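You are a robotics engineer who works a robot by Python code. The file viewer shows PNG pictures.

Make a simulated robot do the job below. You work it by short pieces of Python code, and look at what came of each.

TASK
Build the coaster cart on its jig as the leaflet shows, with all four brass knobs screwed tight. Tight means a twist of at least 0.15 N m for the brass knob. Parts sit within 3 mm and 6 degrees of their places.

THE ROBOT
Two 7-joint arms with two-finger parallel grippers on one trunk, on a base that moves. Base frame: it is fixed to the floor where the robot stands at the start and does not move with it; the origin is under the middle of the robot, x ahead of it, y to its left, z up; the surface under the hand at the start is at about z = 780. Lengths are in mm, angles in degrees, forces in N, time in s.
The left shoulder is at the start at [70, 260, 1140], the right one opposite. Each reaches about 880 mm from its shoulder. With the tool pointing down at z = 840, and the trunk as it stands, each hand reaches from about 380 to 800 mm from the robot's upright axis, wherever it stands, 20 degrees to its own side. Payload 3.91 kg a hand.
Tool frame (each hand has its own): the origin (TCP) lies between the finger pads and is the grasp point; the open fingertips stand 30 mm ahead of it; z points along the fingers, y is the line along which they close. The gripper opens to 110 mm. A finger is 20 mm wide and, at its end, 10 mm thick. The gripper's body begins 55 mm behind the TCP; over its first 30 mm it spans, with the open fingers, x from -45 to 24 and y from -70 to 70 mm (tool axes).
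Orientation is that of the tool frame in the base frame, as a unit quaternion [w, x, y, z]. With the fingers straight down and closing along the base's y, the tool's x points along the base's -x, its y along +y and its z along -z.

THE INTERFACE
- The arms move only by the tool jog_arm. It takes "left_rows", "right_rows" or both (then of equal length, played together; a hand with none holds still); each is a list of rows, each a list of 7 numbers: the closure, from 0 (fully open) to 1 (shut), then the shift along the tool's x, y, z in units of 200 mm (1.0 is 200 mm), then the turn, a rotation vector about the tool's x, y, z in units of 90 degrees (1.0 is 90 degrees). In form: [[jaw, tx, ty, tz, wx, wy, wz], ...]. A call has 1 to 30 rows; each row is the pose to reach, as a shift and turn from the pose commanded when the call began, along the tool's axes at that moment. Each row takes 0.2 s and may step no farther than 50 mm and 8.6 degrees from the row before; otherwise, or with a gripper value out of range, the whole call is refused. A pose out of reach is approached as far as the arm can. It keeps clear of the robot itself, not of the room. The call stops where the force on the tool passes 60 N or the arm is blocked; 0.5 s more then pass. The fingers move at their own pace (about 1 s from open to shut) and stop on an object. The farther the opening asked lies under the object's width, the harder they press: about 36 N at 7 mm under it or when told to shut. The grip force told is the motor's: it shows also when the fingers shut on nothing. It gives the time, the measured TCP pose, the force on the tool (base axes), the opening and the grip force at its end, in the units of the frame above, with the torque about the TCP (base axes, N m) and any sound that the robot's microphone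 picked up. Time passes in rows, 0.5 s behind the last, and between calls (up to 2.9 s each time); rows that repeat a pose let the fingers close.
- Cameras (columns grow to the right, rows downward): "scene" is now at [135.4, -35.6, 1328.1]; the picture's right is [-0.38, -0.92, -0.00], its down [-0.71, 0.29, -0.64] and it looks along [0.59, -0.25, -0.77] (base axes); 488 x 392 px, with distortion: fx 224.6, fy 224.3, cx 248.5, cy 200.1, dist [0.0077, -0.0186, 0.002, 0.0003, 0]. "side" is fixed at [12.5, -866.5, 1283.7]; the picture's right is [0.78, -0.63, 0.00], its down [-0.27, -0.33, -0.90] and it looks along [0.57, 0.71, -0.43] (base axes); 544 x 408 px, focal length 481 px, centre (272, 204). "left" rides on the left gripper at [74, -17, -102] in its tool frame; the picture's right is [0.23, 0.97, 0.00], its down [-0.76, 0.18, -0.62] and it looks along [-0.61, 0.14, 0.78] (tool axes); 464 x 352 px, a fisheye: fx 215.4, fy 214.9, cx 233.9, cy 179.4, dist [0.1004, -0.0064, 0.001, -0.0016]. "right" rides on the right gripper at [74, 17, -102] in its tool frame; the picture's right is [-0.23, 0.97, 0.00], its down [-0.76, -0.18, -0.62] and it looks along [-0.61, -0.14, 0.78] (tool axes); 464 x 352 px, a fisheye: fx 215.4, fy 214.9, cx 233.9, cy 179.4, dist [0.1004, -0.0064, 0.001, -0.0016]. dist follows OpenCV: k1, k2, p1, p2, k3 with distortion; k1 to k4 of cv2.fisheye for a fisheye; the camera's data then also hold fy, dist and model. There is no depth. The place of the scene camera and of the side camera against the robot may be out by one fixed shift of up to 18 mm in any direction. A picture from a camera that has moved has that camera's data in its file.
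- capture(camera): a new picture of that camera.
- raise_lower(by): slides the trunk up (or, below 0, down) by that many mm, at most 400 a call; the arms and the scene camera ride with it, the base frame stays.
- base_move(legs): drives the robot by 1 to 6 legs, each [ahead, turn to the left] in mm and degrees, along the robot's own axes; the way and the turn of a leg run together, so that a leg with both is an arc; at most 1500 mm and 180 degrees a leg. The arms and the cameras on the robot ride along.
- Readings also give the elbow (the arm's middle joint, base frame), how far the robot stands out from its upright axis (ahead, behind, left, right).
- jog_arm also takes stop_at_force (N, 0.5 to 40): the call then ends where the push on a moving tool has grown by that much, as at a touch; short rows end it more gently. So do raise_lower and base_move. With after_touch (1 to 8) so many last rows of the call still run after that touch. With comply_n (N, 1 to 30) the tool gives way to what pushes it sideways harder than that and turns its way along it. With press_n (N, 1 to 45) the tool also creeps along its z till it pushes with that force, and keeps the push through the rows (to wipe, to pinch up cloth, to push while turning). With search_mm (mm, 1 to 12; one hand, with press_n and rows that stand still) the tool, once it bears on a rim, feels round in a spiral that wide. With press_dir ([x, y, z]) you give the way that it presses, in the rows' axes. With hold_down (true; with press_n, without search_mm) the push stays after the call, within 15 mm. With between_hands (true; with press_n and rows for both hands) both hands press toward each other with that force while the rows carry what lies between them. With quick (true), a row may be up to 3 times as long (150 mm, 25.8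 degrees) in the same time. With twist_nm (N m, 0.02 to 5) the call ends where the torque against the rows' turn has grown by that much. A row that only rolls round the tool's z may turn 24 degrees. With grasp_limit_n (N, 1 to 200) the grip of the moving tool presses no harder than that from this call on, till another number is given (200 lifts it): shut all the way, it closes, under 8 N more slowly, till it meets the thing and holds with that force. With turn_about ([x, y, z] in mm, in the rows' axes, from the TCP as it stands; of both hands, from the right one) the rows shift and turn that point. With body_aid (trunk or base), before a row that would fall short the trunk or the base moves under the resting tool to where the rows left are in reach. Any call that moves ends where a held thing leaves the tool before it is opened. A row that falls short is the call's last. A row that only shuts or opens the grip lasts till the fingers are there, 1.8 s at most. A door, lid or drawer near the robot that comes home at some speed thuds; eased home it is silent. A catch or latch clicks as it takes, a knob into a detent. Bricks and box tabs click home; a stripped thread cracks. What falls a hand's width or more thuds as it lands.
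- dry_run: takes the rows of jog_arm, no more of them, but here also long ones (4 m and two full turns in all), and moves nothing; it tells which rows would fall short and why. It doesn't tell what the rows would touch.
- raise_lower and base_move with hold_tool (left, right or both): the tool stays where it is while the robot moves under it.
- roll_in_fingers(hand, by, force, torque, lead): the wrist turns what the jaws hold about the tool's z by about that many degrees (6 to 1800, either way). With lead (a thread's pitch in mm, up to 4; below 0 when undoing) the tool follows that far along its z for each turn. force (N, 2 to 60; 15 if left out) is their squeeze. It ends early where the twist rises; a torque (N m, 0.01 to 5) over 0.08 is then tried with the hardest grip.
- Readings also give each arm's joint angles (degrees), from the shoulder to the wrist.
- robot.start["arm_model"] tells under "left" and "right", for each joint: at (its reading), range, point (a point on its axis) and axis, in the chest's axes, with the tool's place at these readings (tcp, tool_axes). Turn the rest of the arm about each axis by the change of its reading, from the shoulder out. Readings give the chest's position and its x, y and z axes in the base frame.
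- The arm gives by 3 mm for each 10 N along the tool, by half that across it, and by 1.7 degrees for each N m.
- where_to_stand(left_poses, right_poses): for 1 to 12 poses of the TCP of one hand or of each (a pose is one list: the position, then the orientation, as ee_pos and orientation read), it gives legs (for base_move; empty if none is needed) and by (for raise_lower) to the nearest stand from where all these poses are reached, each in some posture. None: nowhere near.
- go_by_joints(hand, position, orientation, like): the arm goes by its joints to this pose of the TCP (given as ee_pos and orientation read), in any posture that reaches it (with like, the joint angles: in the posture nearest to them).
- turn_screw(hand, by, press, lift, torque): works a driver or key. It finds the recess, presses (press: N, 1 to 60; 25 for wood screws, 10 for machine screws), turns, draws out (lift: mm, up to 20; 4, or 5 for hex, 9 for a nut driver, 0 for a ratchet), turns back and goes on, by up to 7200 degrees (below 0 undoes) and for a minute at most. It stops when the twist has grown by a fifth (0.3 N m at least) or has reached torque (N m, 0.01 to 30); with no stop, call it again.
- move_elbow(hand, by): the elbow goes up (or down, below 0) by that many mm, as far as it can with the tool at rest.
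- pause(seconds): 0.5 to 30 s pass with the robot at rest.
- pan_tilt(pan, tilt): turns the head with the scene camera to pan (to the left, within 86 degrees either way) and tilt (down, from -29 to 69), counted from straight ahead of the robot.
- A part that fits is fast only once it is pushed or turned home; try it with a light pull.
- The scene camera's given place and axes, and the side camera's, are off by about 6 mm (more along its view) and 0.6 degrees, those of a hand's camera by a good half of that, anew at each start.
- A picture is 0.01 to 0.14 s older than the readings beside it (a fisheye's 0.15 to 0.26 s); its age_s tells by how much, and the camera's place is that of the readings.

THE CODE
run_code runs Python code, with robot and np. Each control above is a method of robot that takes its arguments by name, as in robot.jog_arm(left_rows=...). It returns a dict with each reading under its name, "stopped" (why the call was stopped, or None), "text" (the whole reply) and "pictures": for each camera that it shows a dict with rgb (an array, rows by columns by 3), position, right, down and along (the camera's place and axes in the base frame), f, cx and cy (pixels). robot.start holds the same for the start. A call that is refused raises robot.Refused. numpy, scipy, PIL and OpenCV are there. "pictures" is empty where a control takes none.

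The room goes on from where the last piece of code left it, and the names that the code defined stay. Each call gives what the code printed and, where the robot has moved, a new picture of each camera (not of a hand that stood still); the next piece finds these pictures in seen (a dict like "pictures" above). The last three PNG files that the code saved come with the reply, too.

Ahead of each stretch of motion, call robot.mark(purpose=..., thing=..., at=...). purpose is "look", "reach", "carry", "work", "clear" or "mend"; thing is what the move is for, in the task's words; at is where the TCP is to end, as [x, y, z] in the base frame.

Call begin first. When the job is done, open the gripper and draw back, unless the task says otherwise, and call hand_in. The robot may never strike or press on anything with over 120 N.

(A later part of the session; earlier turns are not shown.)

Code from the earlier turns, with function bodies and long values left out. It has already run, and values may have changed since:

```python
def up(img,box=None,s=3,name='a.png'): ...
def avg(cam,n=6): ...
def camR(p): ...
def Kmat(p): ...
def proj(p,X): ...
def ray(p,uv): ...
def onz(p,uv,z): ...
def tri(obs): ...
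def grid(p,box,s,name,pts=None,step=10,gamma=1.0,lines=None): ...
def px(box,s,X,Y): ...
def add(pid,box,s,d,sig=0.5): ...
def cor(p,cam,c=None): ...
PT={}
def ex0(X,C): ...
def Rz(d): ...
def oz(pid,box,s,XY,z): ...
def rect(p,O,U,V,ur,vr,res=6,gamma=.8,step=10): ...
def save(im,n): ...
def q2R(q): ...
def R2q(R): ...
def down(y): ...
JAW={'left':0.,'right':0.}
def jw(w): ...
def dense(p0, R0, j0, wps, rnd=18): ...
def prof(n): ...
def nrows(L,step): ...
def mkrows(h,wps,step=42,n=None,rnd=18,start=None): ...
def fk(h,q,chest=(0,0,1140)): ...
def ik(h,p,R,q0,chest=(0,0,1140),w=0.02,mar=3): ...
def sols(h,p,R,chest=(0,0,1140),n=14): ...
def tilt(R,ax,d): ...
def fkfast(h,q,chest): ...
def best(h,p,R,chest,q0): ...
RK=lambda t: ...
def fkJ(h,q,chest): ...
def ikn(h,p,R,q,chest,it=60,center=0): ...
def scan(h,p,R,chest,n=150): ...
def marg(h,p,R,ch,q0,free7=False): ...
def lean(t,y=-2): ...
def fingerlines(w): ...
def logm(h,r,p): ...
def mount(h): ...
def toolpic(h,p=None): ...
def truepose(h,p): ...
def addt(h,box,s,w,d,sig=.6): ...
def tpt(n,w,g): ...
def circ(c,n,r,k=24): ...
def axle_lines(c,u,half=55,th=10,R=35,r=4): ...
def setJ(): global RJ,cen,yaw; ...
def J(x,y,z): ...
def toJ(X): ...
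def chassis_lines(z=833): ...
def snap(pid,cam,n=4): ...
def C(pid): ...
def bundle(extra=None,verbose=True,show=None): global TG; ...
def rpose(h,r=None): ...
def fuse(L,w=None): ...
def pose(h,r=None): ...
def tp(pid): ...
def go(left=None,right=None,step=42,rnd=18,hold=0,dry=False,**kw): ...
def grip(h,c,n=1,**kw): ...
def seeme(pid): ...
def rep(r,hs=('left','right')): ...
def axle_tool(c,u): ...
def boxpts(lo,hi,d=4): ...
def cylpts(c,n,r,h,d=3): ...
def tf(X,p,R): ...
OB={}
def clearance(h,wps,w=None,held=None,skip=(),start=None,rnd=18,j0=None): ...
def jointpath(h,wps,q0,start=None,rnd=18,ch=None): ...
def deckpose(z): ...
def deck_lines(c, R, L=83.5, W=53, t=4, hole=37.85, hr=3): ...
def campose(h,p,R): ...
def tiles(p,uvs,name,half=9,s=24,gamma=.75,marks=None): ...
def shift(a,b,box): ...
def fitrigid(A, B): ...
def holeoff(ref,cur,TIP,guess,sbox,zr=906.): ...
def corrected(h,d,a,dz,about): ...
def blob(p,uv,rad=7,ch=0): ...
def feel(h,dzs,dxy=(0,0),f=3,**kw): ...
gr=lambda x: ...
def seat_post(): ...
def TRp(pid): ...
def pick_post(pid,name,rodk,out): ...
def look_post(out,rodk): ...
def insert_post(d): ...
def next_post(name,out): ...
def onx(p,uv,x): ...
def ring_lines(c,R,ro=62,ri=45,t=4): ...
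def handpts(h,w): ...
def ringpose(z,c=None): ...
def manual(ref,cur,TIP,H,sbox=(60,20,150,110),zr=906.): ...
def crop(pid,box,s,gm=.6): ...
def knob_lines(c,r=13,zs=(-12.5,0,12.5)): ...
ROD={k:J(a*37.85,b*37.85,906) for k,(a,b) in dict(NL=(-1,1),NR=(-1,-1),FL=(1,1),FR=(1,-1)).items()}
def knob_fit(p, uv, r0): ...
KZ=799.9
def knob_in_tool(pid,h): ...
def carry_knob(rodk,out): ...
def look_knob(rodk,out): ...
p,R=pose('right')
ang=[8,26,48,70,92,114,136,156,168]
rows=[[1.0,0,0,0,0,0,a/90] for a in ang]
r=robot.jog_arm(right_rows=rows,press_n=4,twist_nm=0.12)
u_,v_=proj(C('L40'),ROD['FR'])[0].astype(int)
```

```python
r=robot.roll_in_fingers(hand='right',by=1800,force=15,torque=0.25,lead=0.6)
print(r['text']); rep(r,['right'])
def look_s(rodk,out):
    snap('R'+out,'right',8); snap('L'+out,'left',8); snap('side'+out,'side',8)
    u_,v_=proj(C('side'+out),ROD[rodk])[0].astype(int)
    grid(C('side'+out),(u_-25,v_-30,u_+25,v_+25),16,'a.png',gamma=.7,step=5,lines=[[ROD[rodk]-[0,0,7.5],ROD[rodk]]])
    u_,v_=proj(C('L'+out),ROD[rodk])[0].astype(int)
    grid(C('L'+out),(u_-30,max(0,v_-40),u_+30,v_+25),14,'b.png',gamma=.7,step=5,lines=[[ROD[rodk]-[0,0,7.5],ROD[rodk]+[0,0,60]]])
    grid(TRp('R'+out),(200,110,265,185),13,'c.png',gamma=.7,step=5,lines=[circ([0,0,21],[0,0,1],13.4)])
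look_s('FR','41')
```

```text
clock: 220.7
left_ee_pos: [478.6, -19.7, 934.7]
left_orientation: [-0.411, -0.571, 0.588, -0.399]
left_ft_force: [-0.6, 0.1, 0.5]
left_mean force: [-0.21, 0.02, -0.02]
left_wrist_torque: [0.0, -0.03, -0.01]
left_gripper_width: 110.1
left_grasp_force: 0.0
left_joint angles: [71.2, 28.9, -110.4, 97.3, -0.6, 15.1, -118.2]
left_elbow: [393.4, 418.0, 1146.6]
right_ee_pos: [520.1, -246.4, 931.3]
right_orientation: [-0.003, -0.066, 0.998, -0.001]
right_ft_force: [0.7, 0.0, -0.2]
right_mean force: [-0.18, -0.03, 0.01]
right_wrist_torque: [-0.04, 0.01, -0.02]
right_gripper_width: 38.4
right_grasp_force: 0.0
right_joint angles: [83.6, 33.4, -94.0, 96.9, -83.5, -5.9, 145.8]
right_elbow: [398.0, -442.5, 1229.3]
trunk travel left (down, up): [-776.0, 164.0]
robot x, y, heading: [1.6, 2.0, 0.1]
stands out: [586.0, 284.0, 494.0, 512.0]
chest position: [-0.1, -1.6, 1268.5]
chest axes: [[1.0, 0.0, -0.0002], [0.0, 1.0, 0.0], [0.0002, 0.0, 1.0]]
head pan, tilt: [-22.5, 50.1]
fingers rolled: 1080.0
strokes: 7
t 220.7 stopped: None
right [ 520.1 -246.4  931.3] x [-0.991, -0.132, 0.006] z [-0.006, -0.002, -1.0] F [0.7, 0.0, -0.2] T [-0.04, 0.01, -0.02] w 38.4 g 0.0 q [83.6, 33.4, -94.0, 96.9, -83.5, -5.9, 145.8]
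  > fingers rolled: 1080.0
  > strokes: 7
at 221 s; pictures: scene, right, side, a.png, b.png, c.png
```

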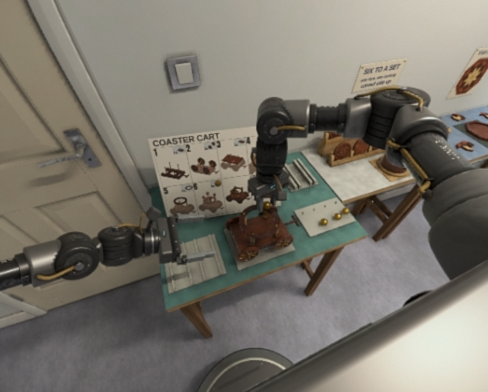

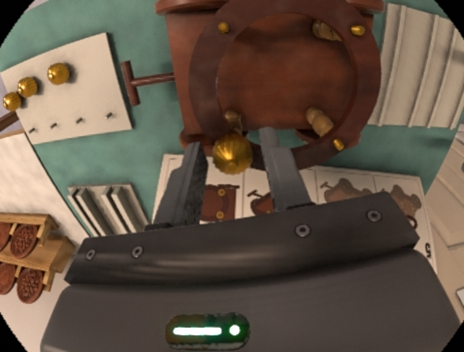

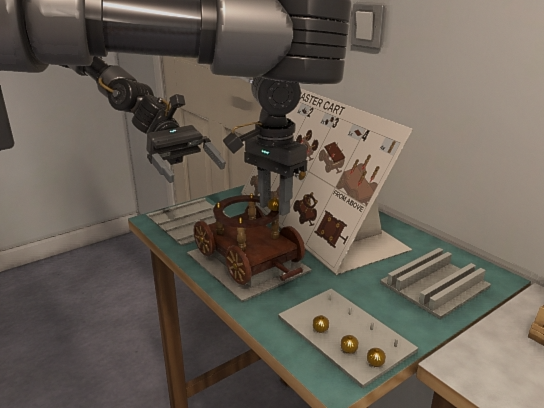

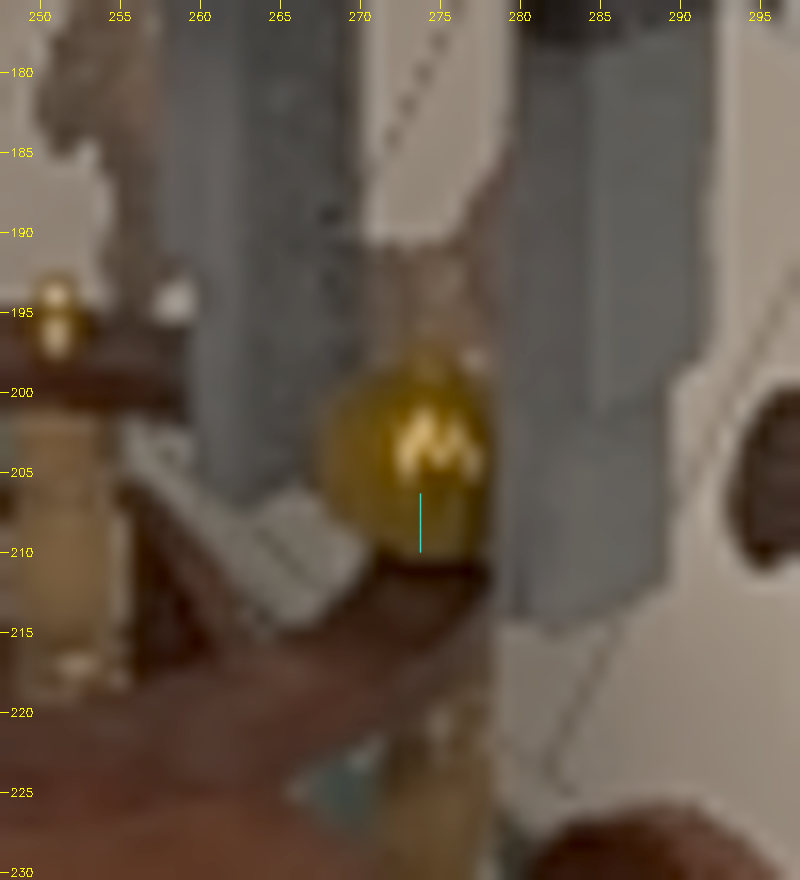

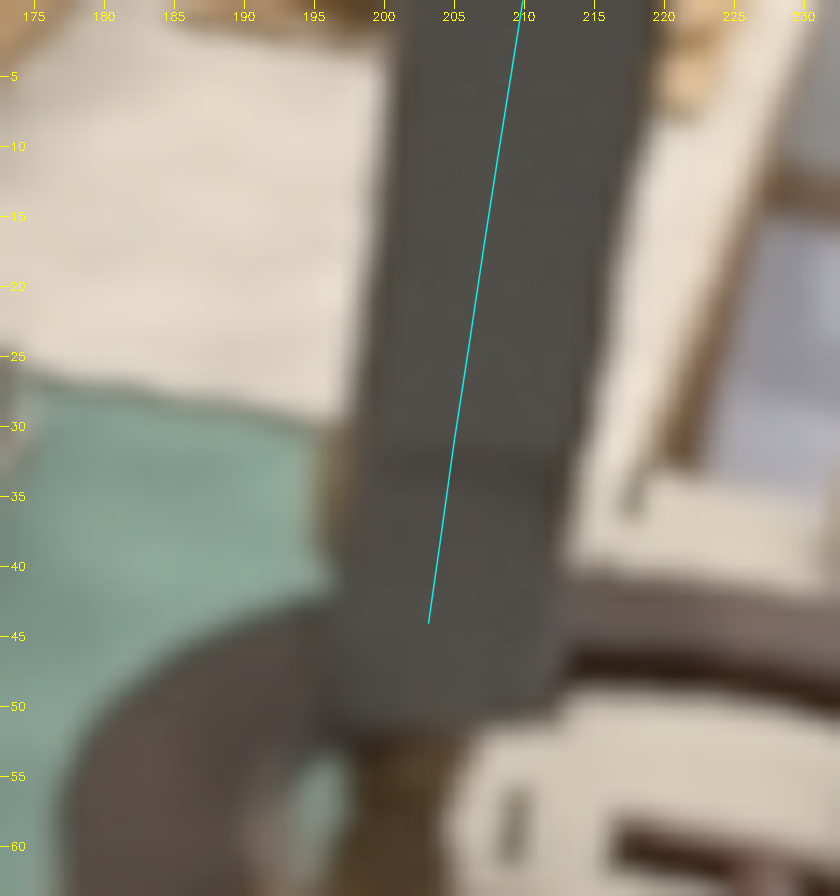

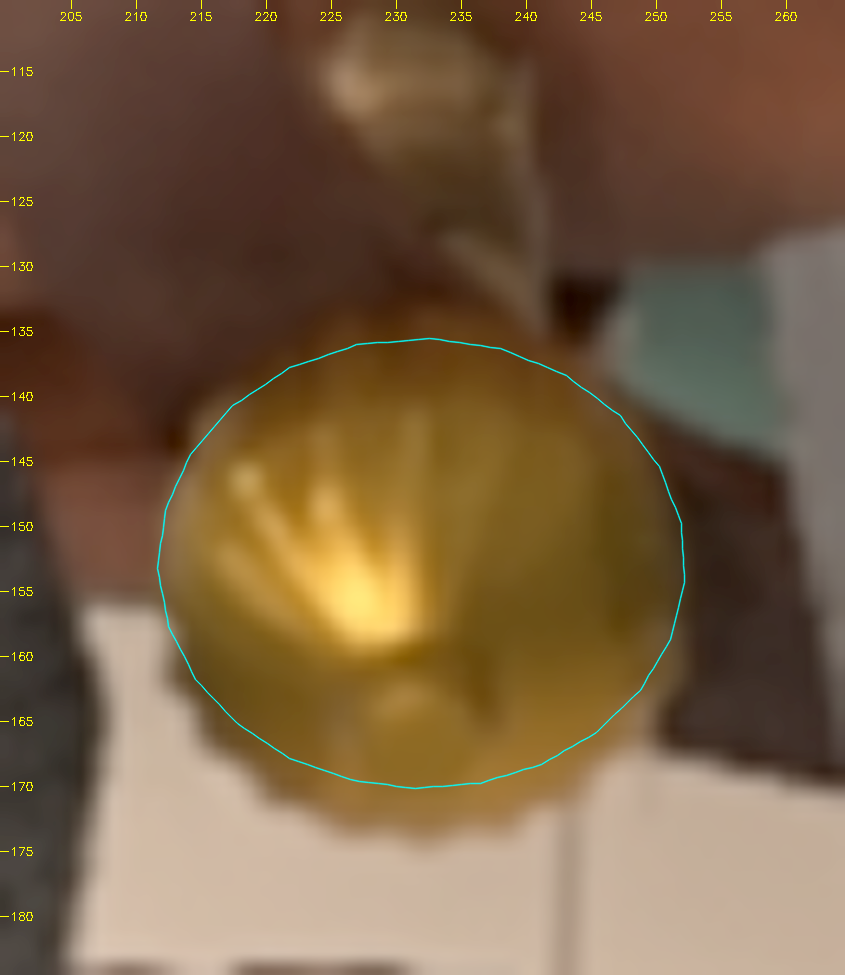

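```python
print({k:v for k,v in r.items() if k not in('text','pictures') and not k.startswith('left')})
r=robot.roll_in_fingers(hand='right',by=720,force=15,torque=0.25,lead=0.8)
print(r['text']); rep(r,['right'])
look_s('FR','42')
```

```text
{'stopped': None, 'clock': 220.7, 'right_ee_pos': [520.1, -246.4, 931.3], 'right_orientation': [-0.003, -0.066, 0.998, -0.001], 'right_ft_force': [0.7, 0.0, -0.2], 'right_mean force': [-0.18, -0.03, 0.01], 'right_wrist_torque': [-0.04, 0.01, -0.02], 'right_gripper_width': 38.4, 'right_grasp_force': 0.0, 'right_joint angles': [83.6, 33.4, -94.0, 96.9, -83.5, -5.9, 145.8], 'right_elbow': [398.0, -442.5, 1229.3], 'trunk travel left (down, up)': [-776.0, 164.0], 'robot x, y, heading': [1.6, 2.0, 0.1], 'stands out': [586.0, 284.0, 494.0, 512.0], 'chest position': [-0.1, -1.6, 1268.5], 'chest axes': [[1.0, 0.0, -0.0002], [0.0, 1.0, 0.0], [0.0002, 0.0, 1.0]], 'head pan, tilt': [-22.5, 50.1], 'fingers rolled': 1080.0, 'strokes': 7}
clock: 265.1
left_ee_pos: [478.7, -19.7, 934.6]
left_orientation: [-0.411, -0.571, 0.588, -0.399]
left_ft_force: [0.4, -0.2, -0.1]
left_mean force: [-0.09, 0.1, -0.32]
left_wrist_torque: [0.03, -0.01, 0.01]
left_gripper_width: 110.1
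left_grasp_force: 0.1
left_joint angles: [71.2, 28.9, -110.4, 97.3, -0.6, 15.1, -118.2]
left_elbow: [393.4, 418.0, 1146.6]
right_ee_pos: [518.1, -247.3, 930.4]
right_orientation: [0.001, 0.848, -0.529, 0.002]
right_ft_force: [-0.7, -0.2, -0.6]
right_mean force: [0.02, 0.27, 0.27]
right_wrist_torque: [0.02, 0.01, -0.03]
right_gripper_width: 38.8
right_grasp_force: 0.1
right_joint angles: [84.3, 33.6, -95.3, 98.0, -82.5, -6.2, 38.2]
right_elbow: [400.3, -445.1, 1231.4]
trunk travel left (down, up): [-778.0, 162.0]
robot x, y, heading: [1.6, 2.0, 0.1]
stands out: [582.0, 284.0, 494.0, 513.0]
chest position: [0.0, -1.6, 1268.5]
chest axes: [[1.0, 0.0, -0.0002], [0.0, 1.0, 0.0], [0.0002, 0.0, 1.0]]
head pan, tilt: [-22.5, 50.1]
fingers rolled: 431.0
strokes: 5
stopped: the twist at the wrist rose to the torque asked for
t 265.1 stopped: the twist at the wrist rose to the torque asked for
right [ 518.1 -247.3  930.4] x [0.44, -0.898, 0.004] z [0.002, -0.004, -1.0] F [-0.7, -0.2, -0.6] T [0.02, 0.01, -0.03] w 38.8 g 0.1 q [84.3, 33.6, -95.3, 98.0, -82.5, -6.2, 38.2]
  > fingers rolled: 431.0
  > strokes: 5
  > stopped: the twist at the wrist rose to the torque asked for
at 265 s; pictures: scene, right, side, a.png, b.png, c.png
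```

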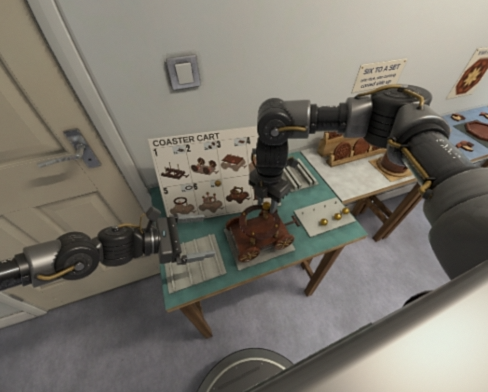

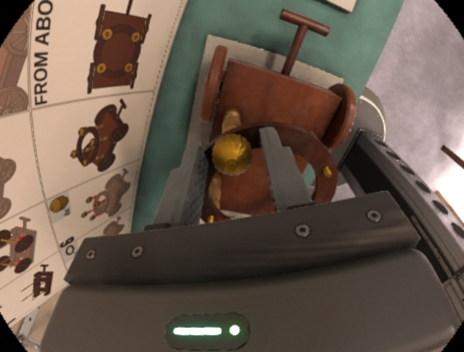

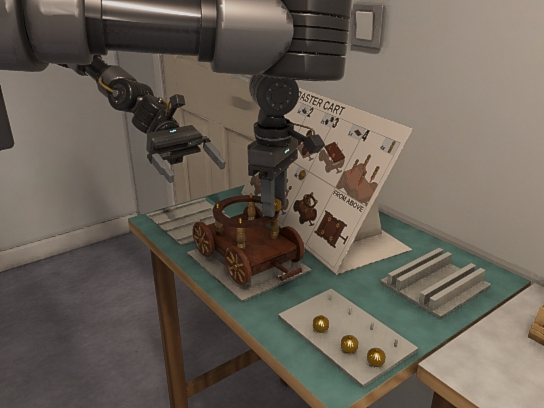

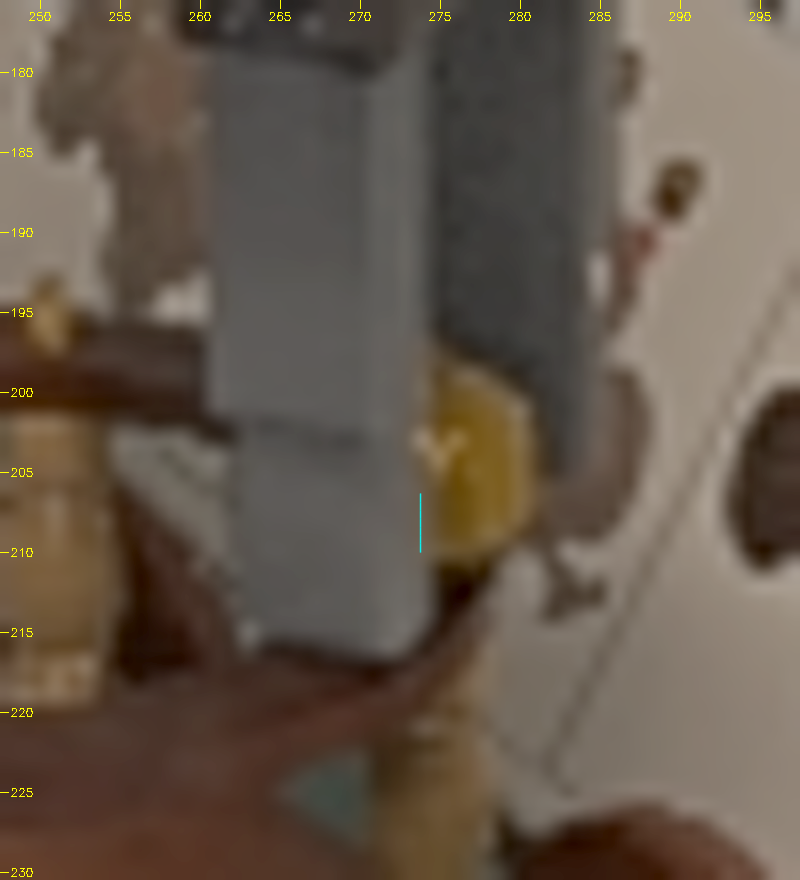

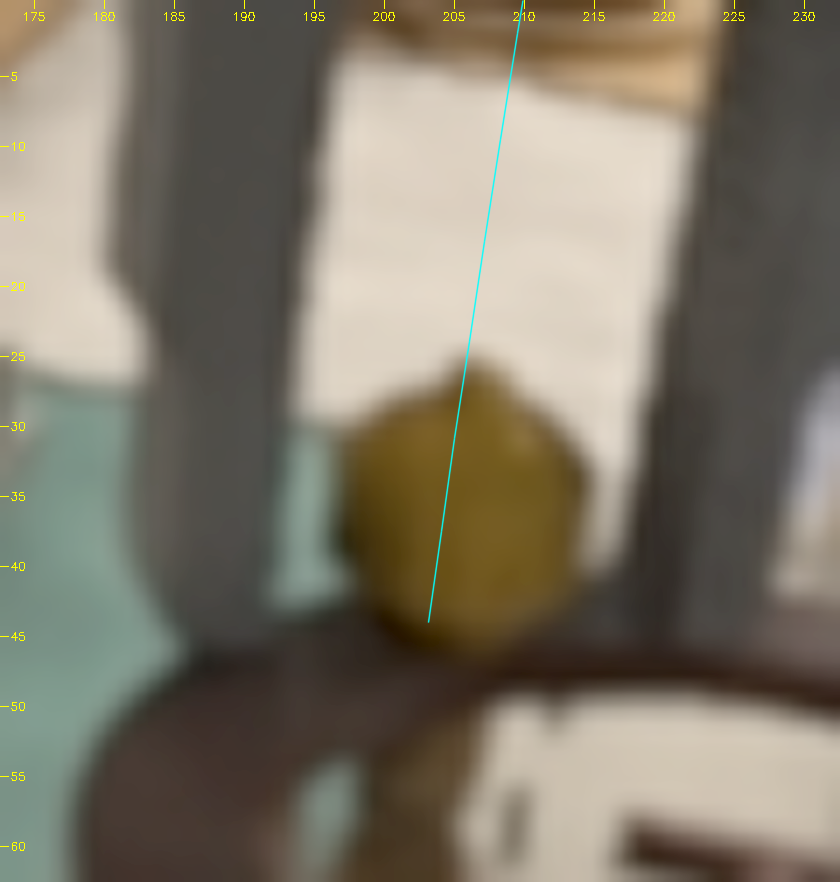

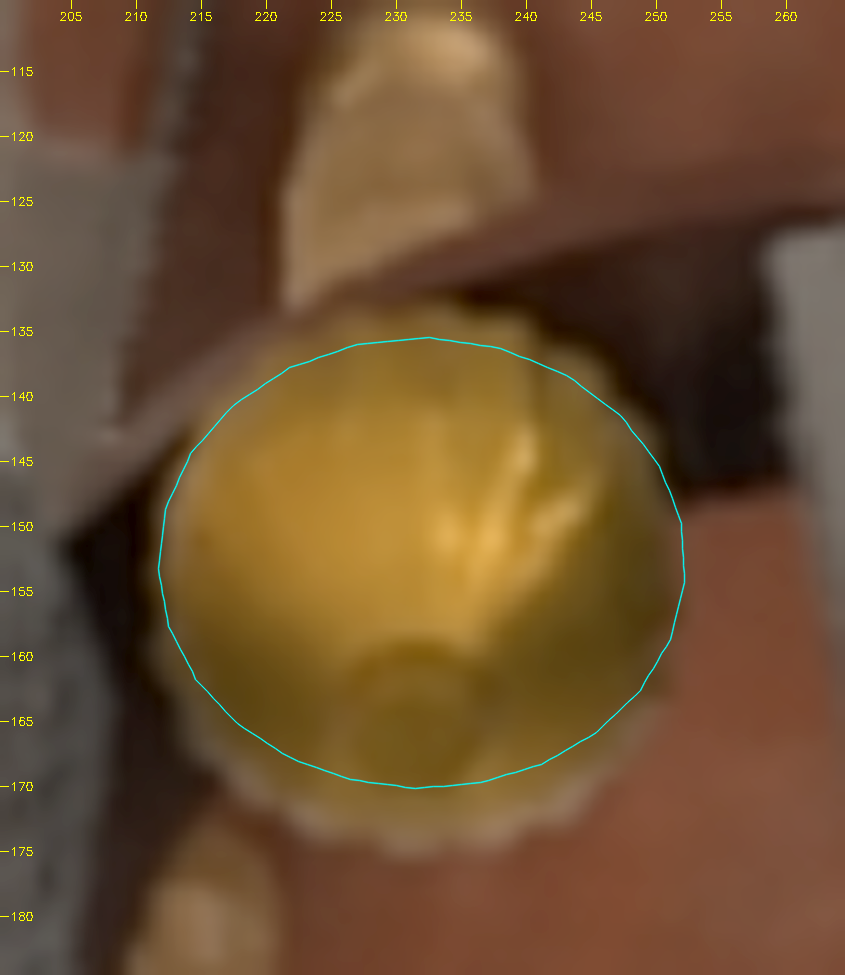

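```python
JAW['right']=jw(38.8)
print({k:(np.shape(v)) for k,v in OB.items()}); print(PT['k2'],PT['k3'],PT['k4'],KZ)
```

```text
{'leaflet': (5400, 3), 'table': (10492, 3), 'table2': (3672, 3), 'chassis': (6978, 3), 'rods': (1388, 3), 'wheels': (4224, 3), 'posts': (1208, 3), 'knobs': (1400, 3), 'ring': (906, 3), 'rack': (1982, 3), 'deck': (4286, 3)}
[ 449.64 -447.4   799.87] [ 450.65 -507.23  799.89] [ 460.05 -549.93  799.82] 799.9
at 265 s; pictures: none, as the robot has not moved
```

```python
def placed(rodk):
    OB['placed']=np.vstack(([OB['placed']] if 'placed' in OB else [])+[cylpts([ROD[rodk][0],ROD[rodk][1],911.5],[0,0,1],13.4,26)])
placed('FR')
def reach_knob(kk,yaw,out,dry=False):
    k=PT[kk]; p,R=pose('right'); Rg=down(yaw); pre=k+[0,0,62]
    up=p+[0,0,48]
    mid=np.r_[(p[:2]*.35+k[:2]*.65),965.]; mid[0]=max(mid[0],455)
    wr=[(up,R,JAW['right']),(mid,Rg,jw(40)),(pre+[0,0,25],Rg,jw(40)),(pre,Rg,jw(40))]
    clearance('right',wr)
    if dry: go(right=wr,hold=3,dry=True); return
    robot.mark(purpose='reach',thing='brass knob',at=[float(k[0]),float(k[1]),KZ+22.])
    go(right=wr,hold=3)
    snap('R'+out,'right',8); seeme('R'+out); h=pose('right')[0][2]-KZ; X=knob_in_tool('R'+out,h)
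    T=TRp('R'+out); u,v=proj(T,[0,0,h])[0].astype(int)
    grid(T,(u-35,v-35,u+35,v+35),12,'a.png',gamma=.7,step=5,lines=[circ(X,[0,0,1],13.4),circ([0,0,h],[0,0,1],1)])
    return X
reach_knob('k2',176,'43',dry=True)
```

```text
{'hand-rods': (14.4, 0.0), 'hand-wheels': (40.4, 0.0), 'hand-posts': (13.6, 0.0), 'hand-ring': (1.9, 0.0), 'hand-placed': (3.4, 0.03), 'hand-knobs': (20.9, 1.0)}
16 every row is in reach
at 265 s; pictures: scene, side
```

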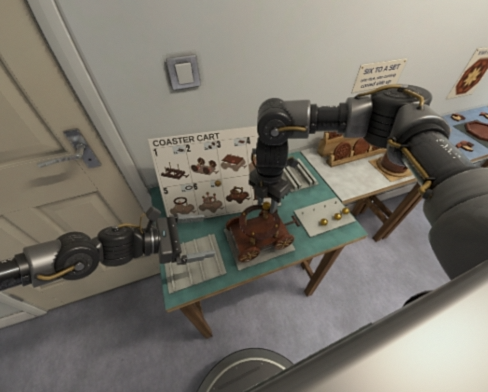

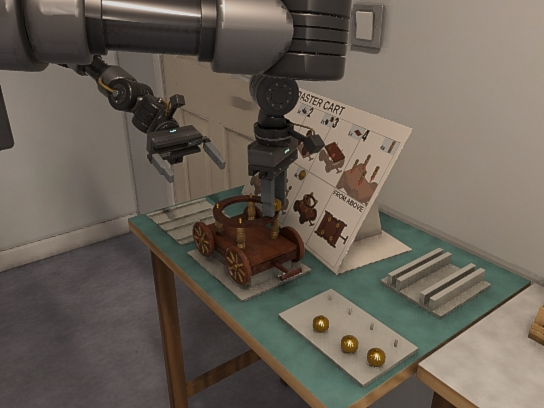

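```python
X=reach_knob('k2',176,'43')
print(pose('right')[0], rpose('right')[0])
```

```text
{'hand-rods': (14.4, 0.0), 'hand-wheels': (40.4, 0.0), 'hand-posts': (13.6, 0.0), 'hand-ring': (1.9, 0.0), 'hand-placed': (3.4, 0.03), 'hand-knobs': (20.9, 1.0)}
t 269.0 stopped: None
right [ 450.2 -447.   861.8] x [0.998, -0.066, 0.0] z [-0.0, -0.004, -1.0] F [0.0, 0.1, 0.8] T [0.01, -0.03, -0.02] w 38.8 g 0.0 q [90.1, 57.9, -121.8, 100.6, -58.9, -5.6, -45.0]
  > right joints allow a turn about the tool's z of: [220.0, -130.0]
knob px [231.78 127.54] 15.78 72 tool [ 0.18 -0.32 62.09]
[ 449.13 -447.43  861.99] [ 450.2 -447.   861.8]
at 269 s; pictures: scene, right, side, a.png
```

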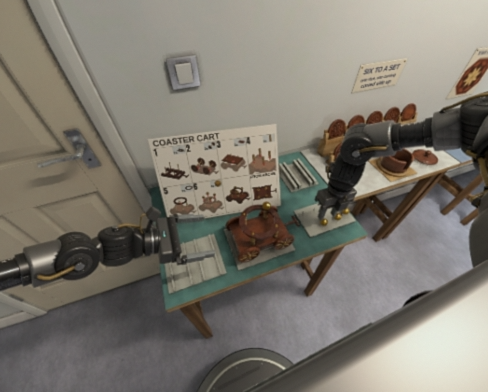

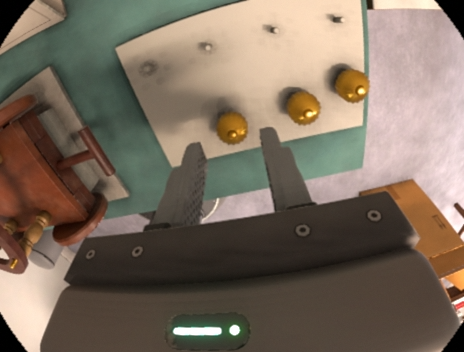

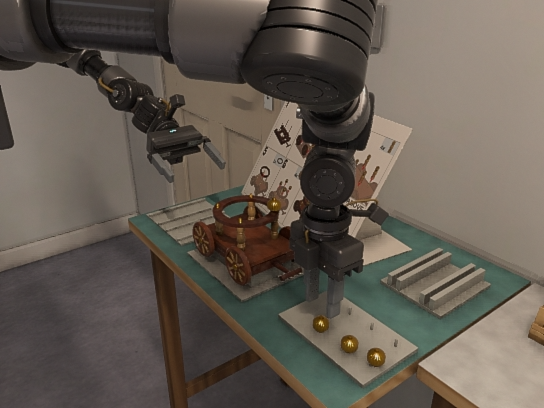

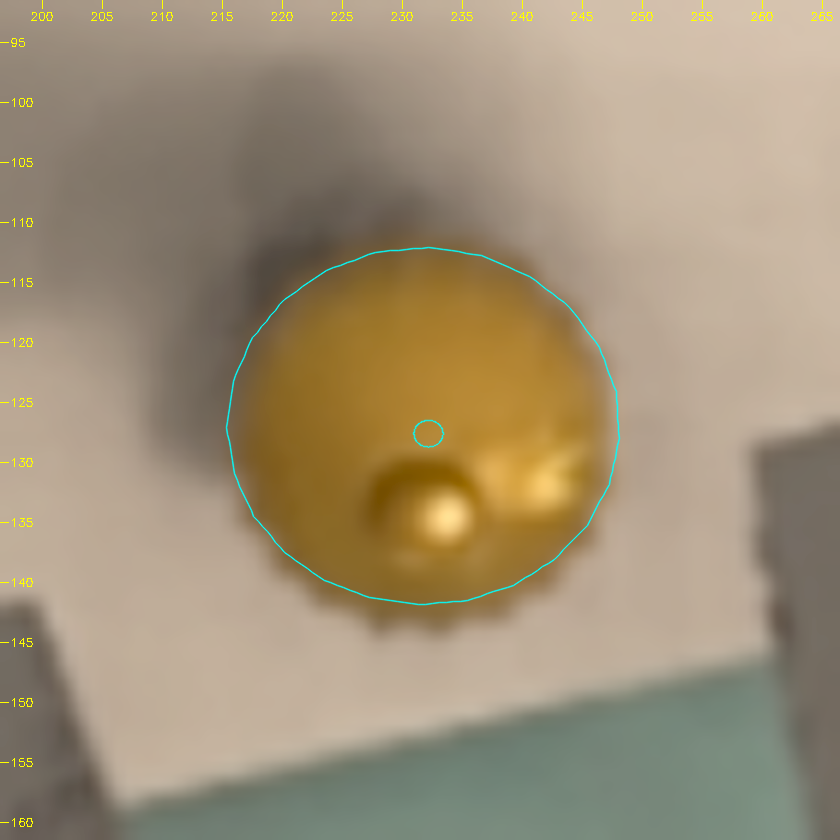

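```python
def down_grip(X,zt=22.):
    p,R=pose('right'); d=R@np.array([X[0]-0.5,X[1],0]); tgt=np.r_[p[:2]+d[:2],KZ+zt]
    go(right=[(np.r_[tgt[:2],p[2]-15],R,jw(39)),(tgt,R,jw(38))],hold=1)
down_grip(X)
carry_knob('NR','44')
print(pose('right')[0], rpose('right')[0], ROD['NR'])
```

```text
t 270.1 stopped: None
right [ 450.7 -447.1  823.2] x [0.998, -0.066, -0.004] z [-0.004, -0.004, -1.0] F [0.9, -0.5, -0.6] T [0.02, 0.0, 0.0] w 38.1 g 0.0 q [84.4, 55.8, -122.0, 95.9, -54.1, -6.7, -47.3]
  > right joints allow a turn about the tool's z of: [220.0, -130.0]
t 270.9 stopped: None
right [ 450.8 -447.1  822.9] x [0.998, -0.066, 0.006] z [0.006, -0.006, -1.0] F [-0.1, 0.5, -0.1] T [0.02, 0.0, -0.01] w 23.8 g 35.7 q [84.4, 56.0, -122.0, 96.3, -53.8, -7.4, -47.2]
  > right joints allow a turn about the tool's z of: [220.0, -130.0]
{'hand-table': (13.0, 0.0), 'held-table': (9.6, 0.0), 'hand-ring': (34.5, 1.0), 'hand-rods': (29.1, 0.98), 'held-ring': (31.0, 1.0), 'held-rods': (24.5, 1.0), 'held-posts': (38.0, 1.0), 'hand-posts': (41.9, 1.0)}
t 273.8 stopped: None
right [ 445.7 -243.7  962.3] x [0.998, -0.068, 0.008] z [0.008, -0.0, -1.0] F [-0.7, -0.2, 0.0] T [0.0, 0.0, -0.01] w 23.8 g 36.2 q [98.2, 35.9, -112.2, 120.1, -71.5, -3.1, -3.7]
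  > right joints allow a turn about the tool's z of: [170.0, -170.0]
knob px [231.9  153.52] 19.26 69 tool [ 0.09  0.03 21.  ]
rod depth 56.517033067127386 px [[232.15 130.53]]
[ 444.96 -244.06  962.52] [ 445.7 -243.7  962.3] [ 444.5  -243.57  906.  ]
at 274 s; pictures: scene, right, side, a.png, b.png
```

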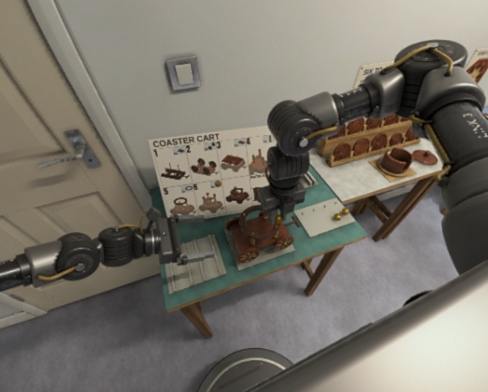

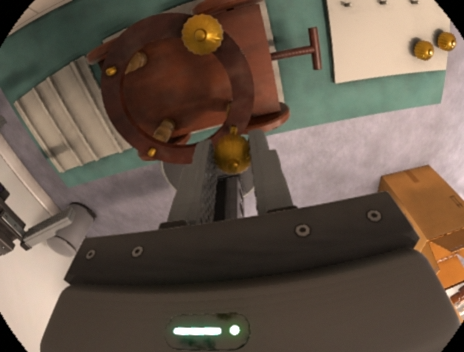

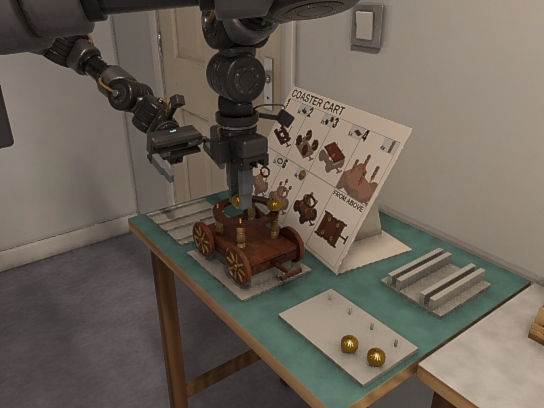

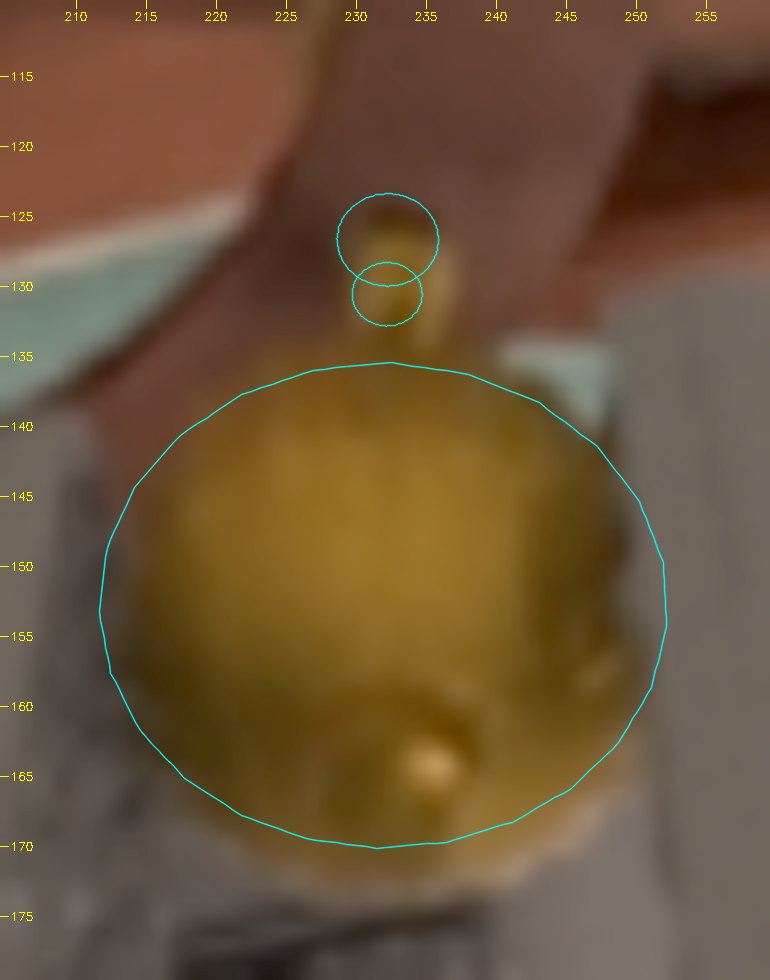

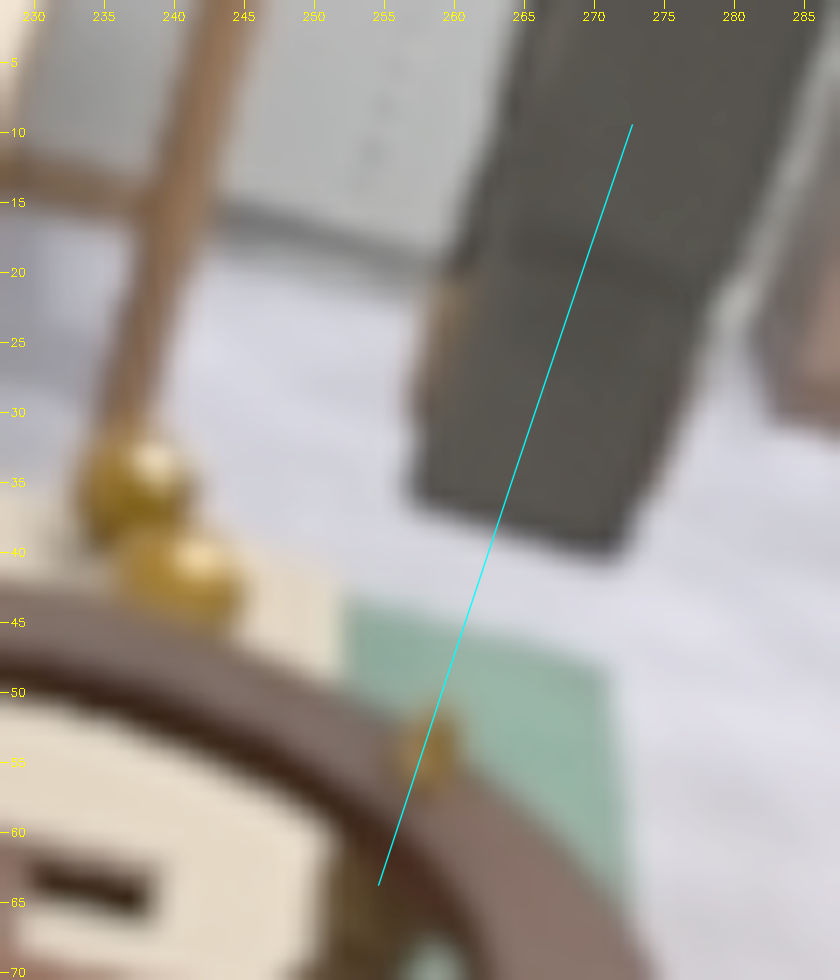

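```python
def lower_knob(dx,dy,last=32):
    p0,R0=pose('right')
    dz=[4,9,14,18,21,23.5,25.5,27]+list(np.arange(28,last+.01,.8))
    fr=[.3,.7]+[1]*(len(dz)-2)
    rows=[[1.0]+[float(x) for x in R0.T@np.array([dx*f,dy*f,-k])/200]+[0.,0.,0.] for k,f in zip(dz,fr)]
    r=robot.jog_arm(right_rows=rows,stop_at_force=3); rep(r,['right']); return r
r=lower_knob(-0.1,-0.7)
look_s('NR','45')
```

```text
t 276.6 stopped: stopped in row 11 (right hand): the force on the tool changed by as much as was asked; the commanded pose now lies on the row's line, as far along as the tool got
right [ 444.1 -242.9  936. ] x [0.998, -0.068, 0.004] z [0.004, -0.0, -1.0] F [-0.4, 0.6, 0.2] T [-0.1, -0.02, -0.01] w 23.8 g 36.5 q [94.7, 35.5, -113.2, 118.2, -70.1, -6.3, -5.2]
  > right joints allow a turn about the tool's z of: [180.0, -170.0]
  > stopped in row 11 (right hand): the force on the tool changed by as much as was asked; the commanded pose now lies on the row's line, as far along as the tool got
at 277 s; pictures: scene, right, side, a.png, b.png, c.png
```

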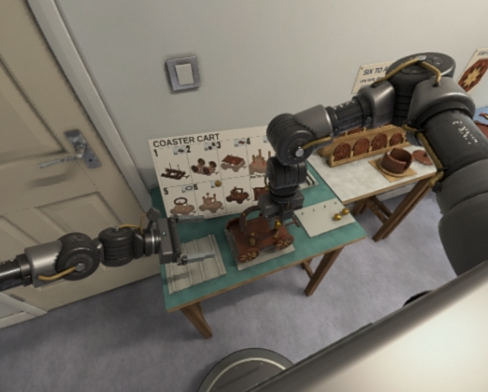

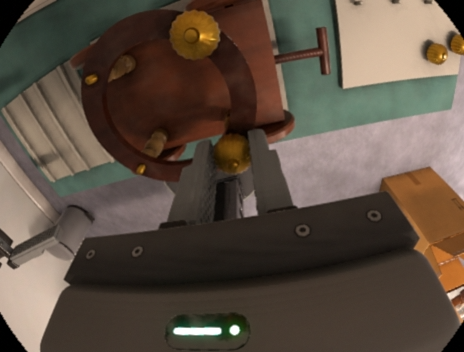

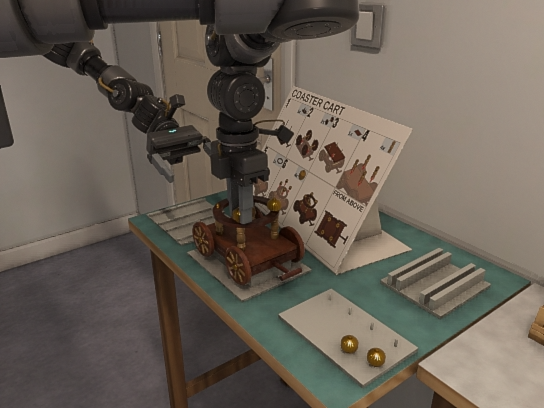

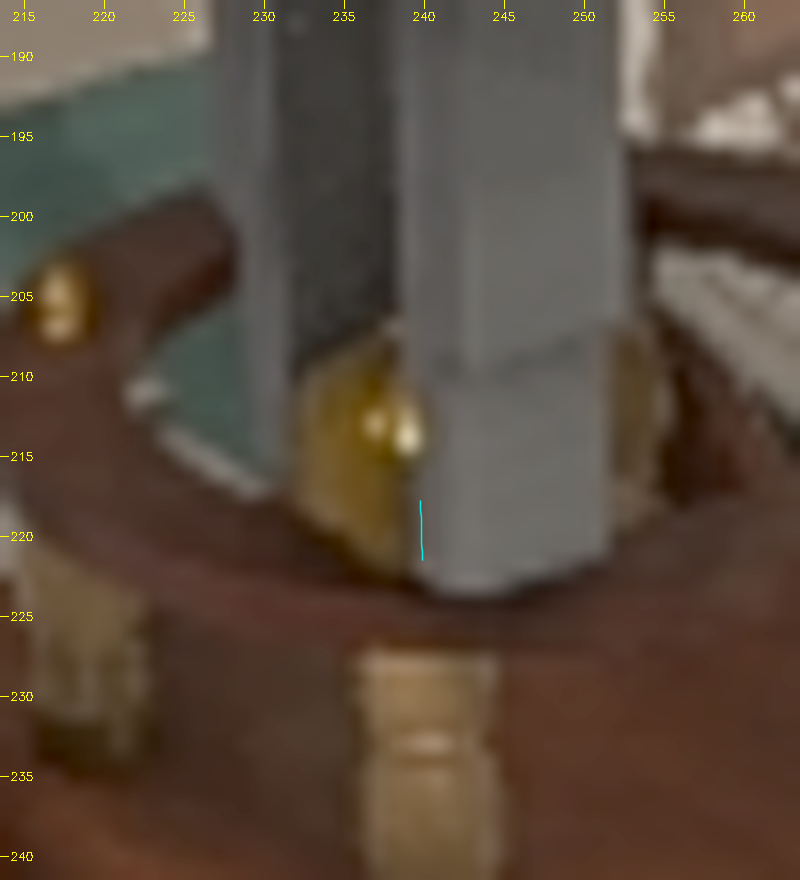

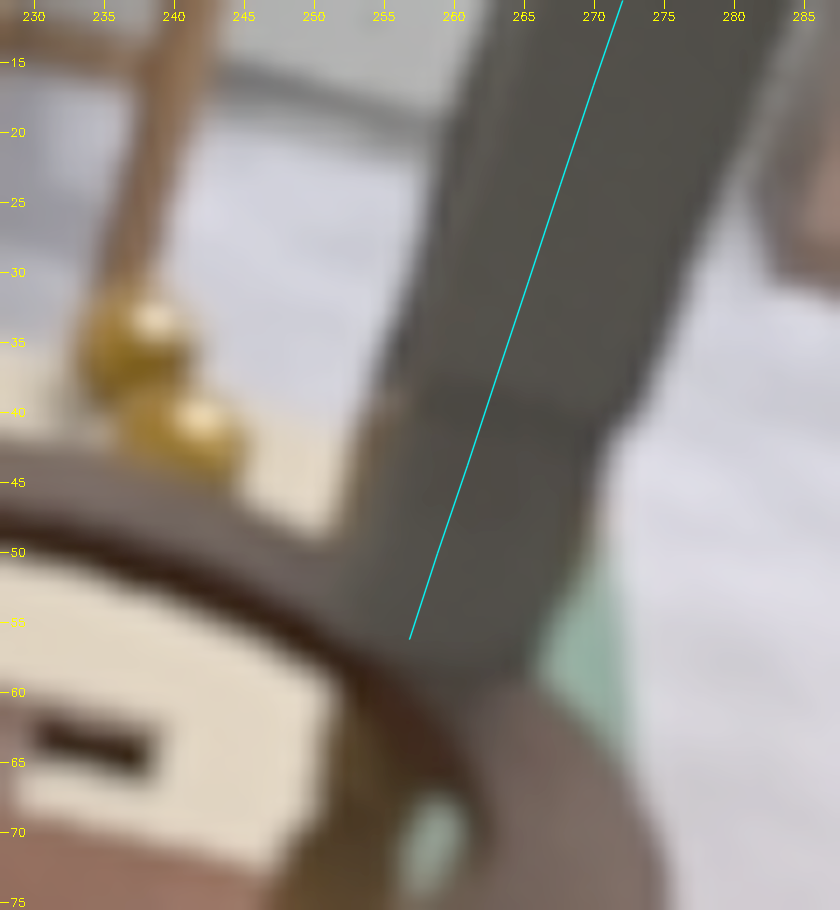

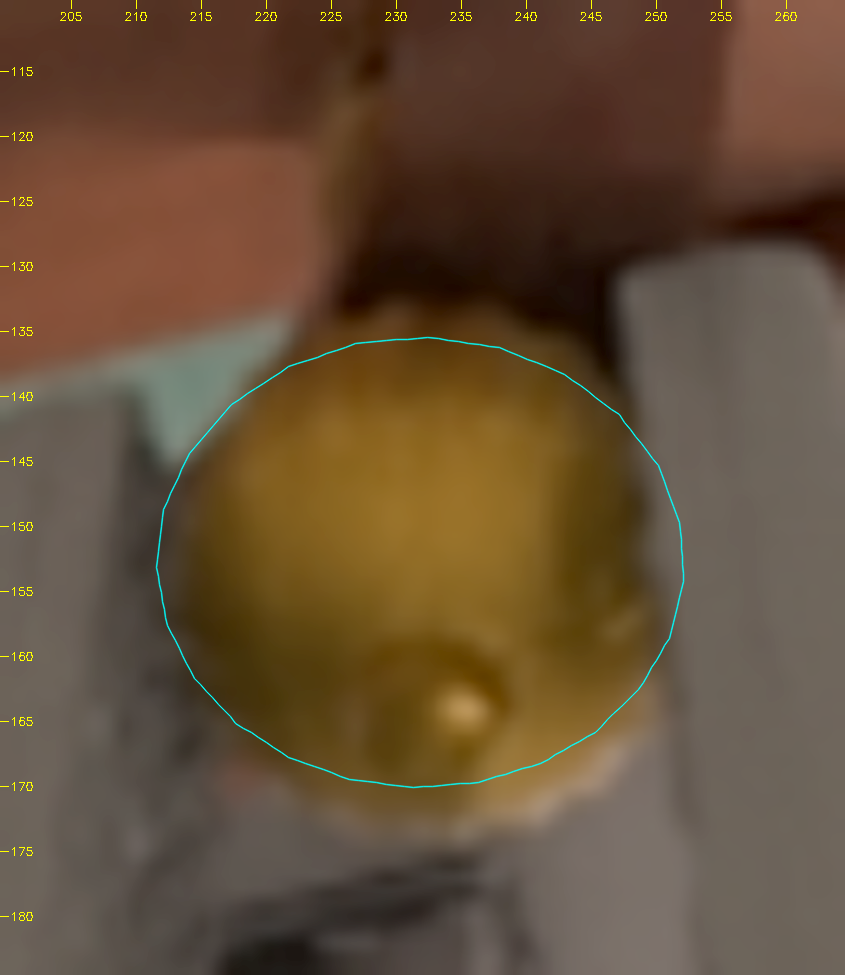

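```python
def first_turn(total=168):
    p,R=pose('right')
    robot.mark(purpose='work',thing='brass knob',at=[float(p[0]),float(p[1]),float(p[2]-3)])
    n=int(np.ceil((total-20)/22)); ang=[8]+list(np.linspace(8,total-12,n+1)[1:])+[total]
    rows=[[1.0,0,0,0,0,0,float(a/90)] for a in ang]
    r=robot.jog_arm(right_rows=rows,press_n=4,twist_nm=0.12); rep(r,['right']); return r
r=first_turn(164)
look_s('NR','46')
```

```text
t 278.8 stopped: None
right [ 443.3 -243.   934.6] x [-0.979, -0.205, -0.004] z [0.004, -0.002, -1.0] F [-3.3, 0.5, 2.1] T [-0.03, 0.05, 0.03] w 23.8 g 35.7 q [86.7, 37.4, -100.5, 117.4, -80.0, -8.2, 157.7]
  > right joints allow a turn about the tool's z of: [10.0, -330.0]
at 279 s; pictures: scene, right, side, a.png, b.png, c.png
```

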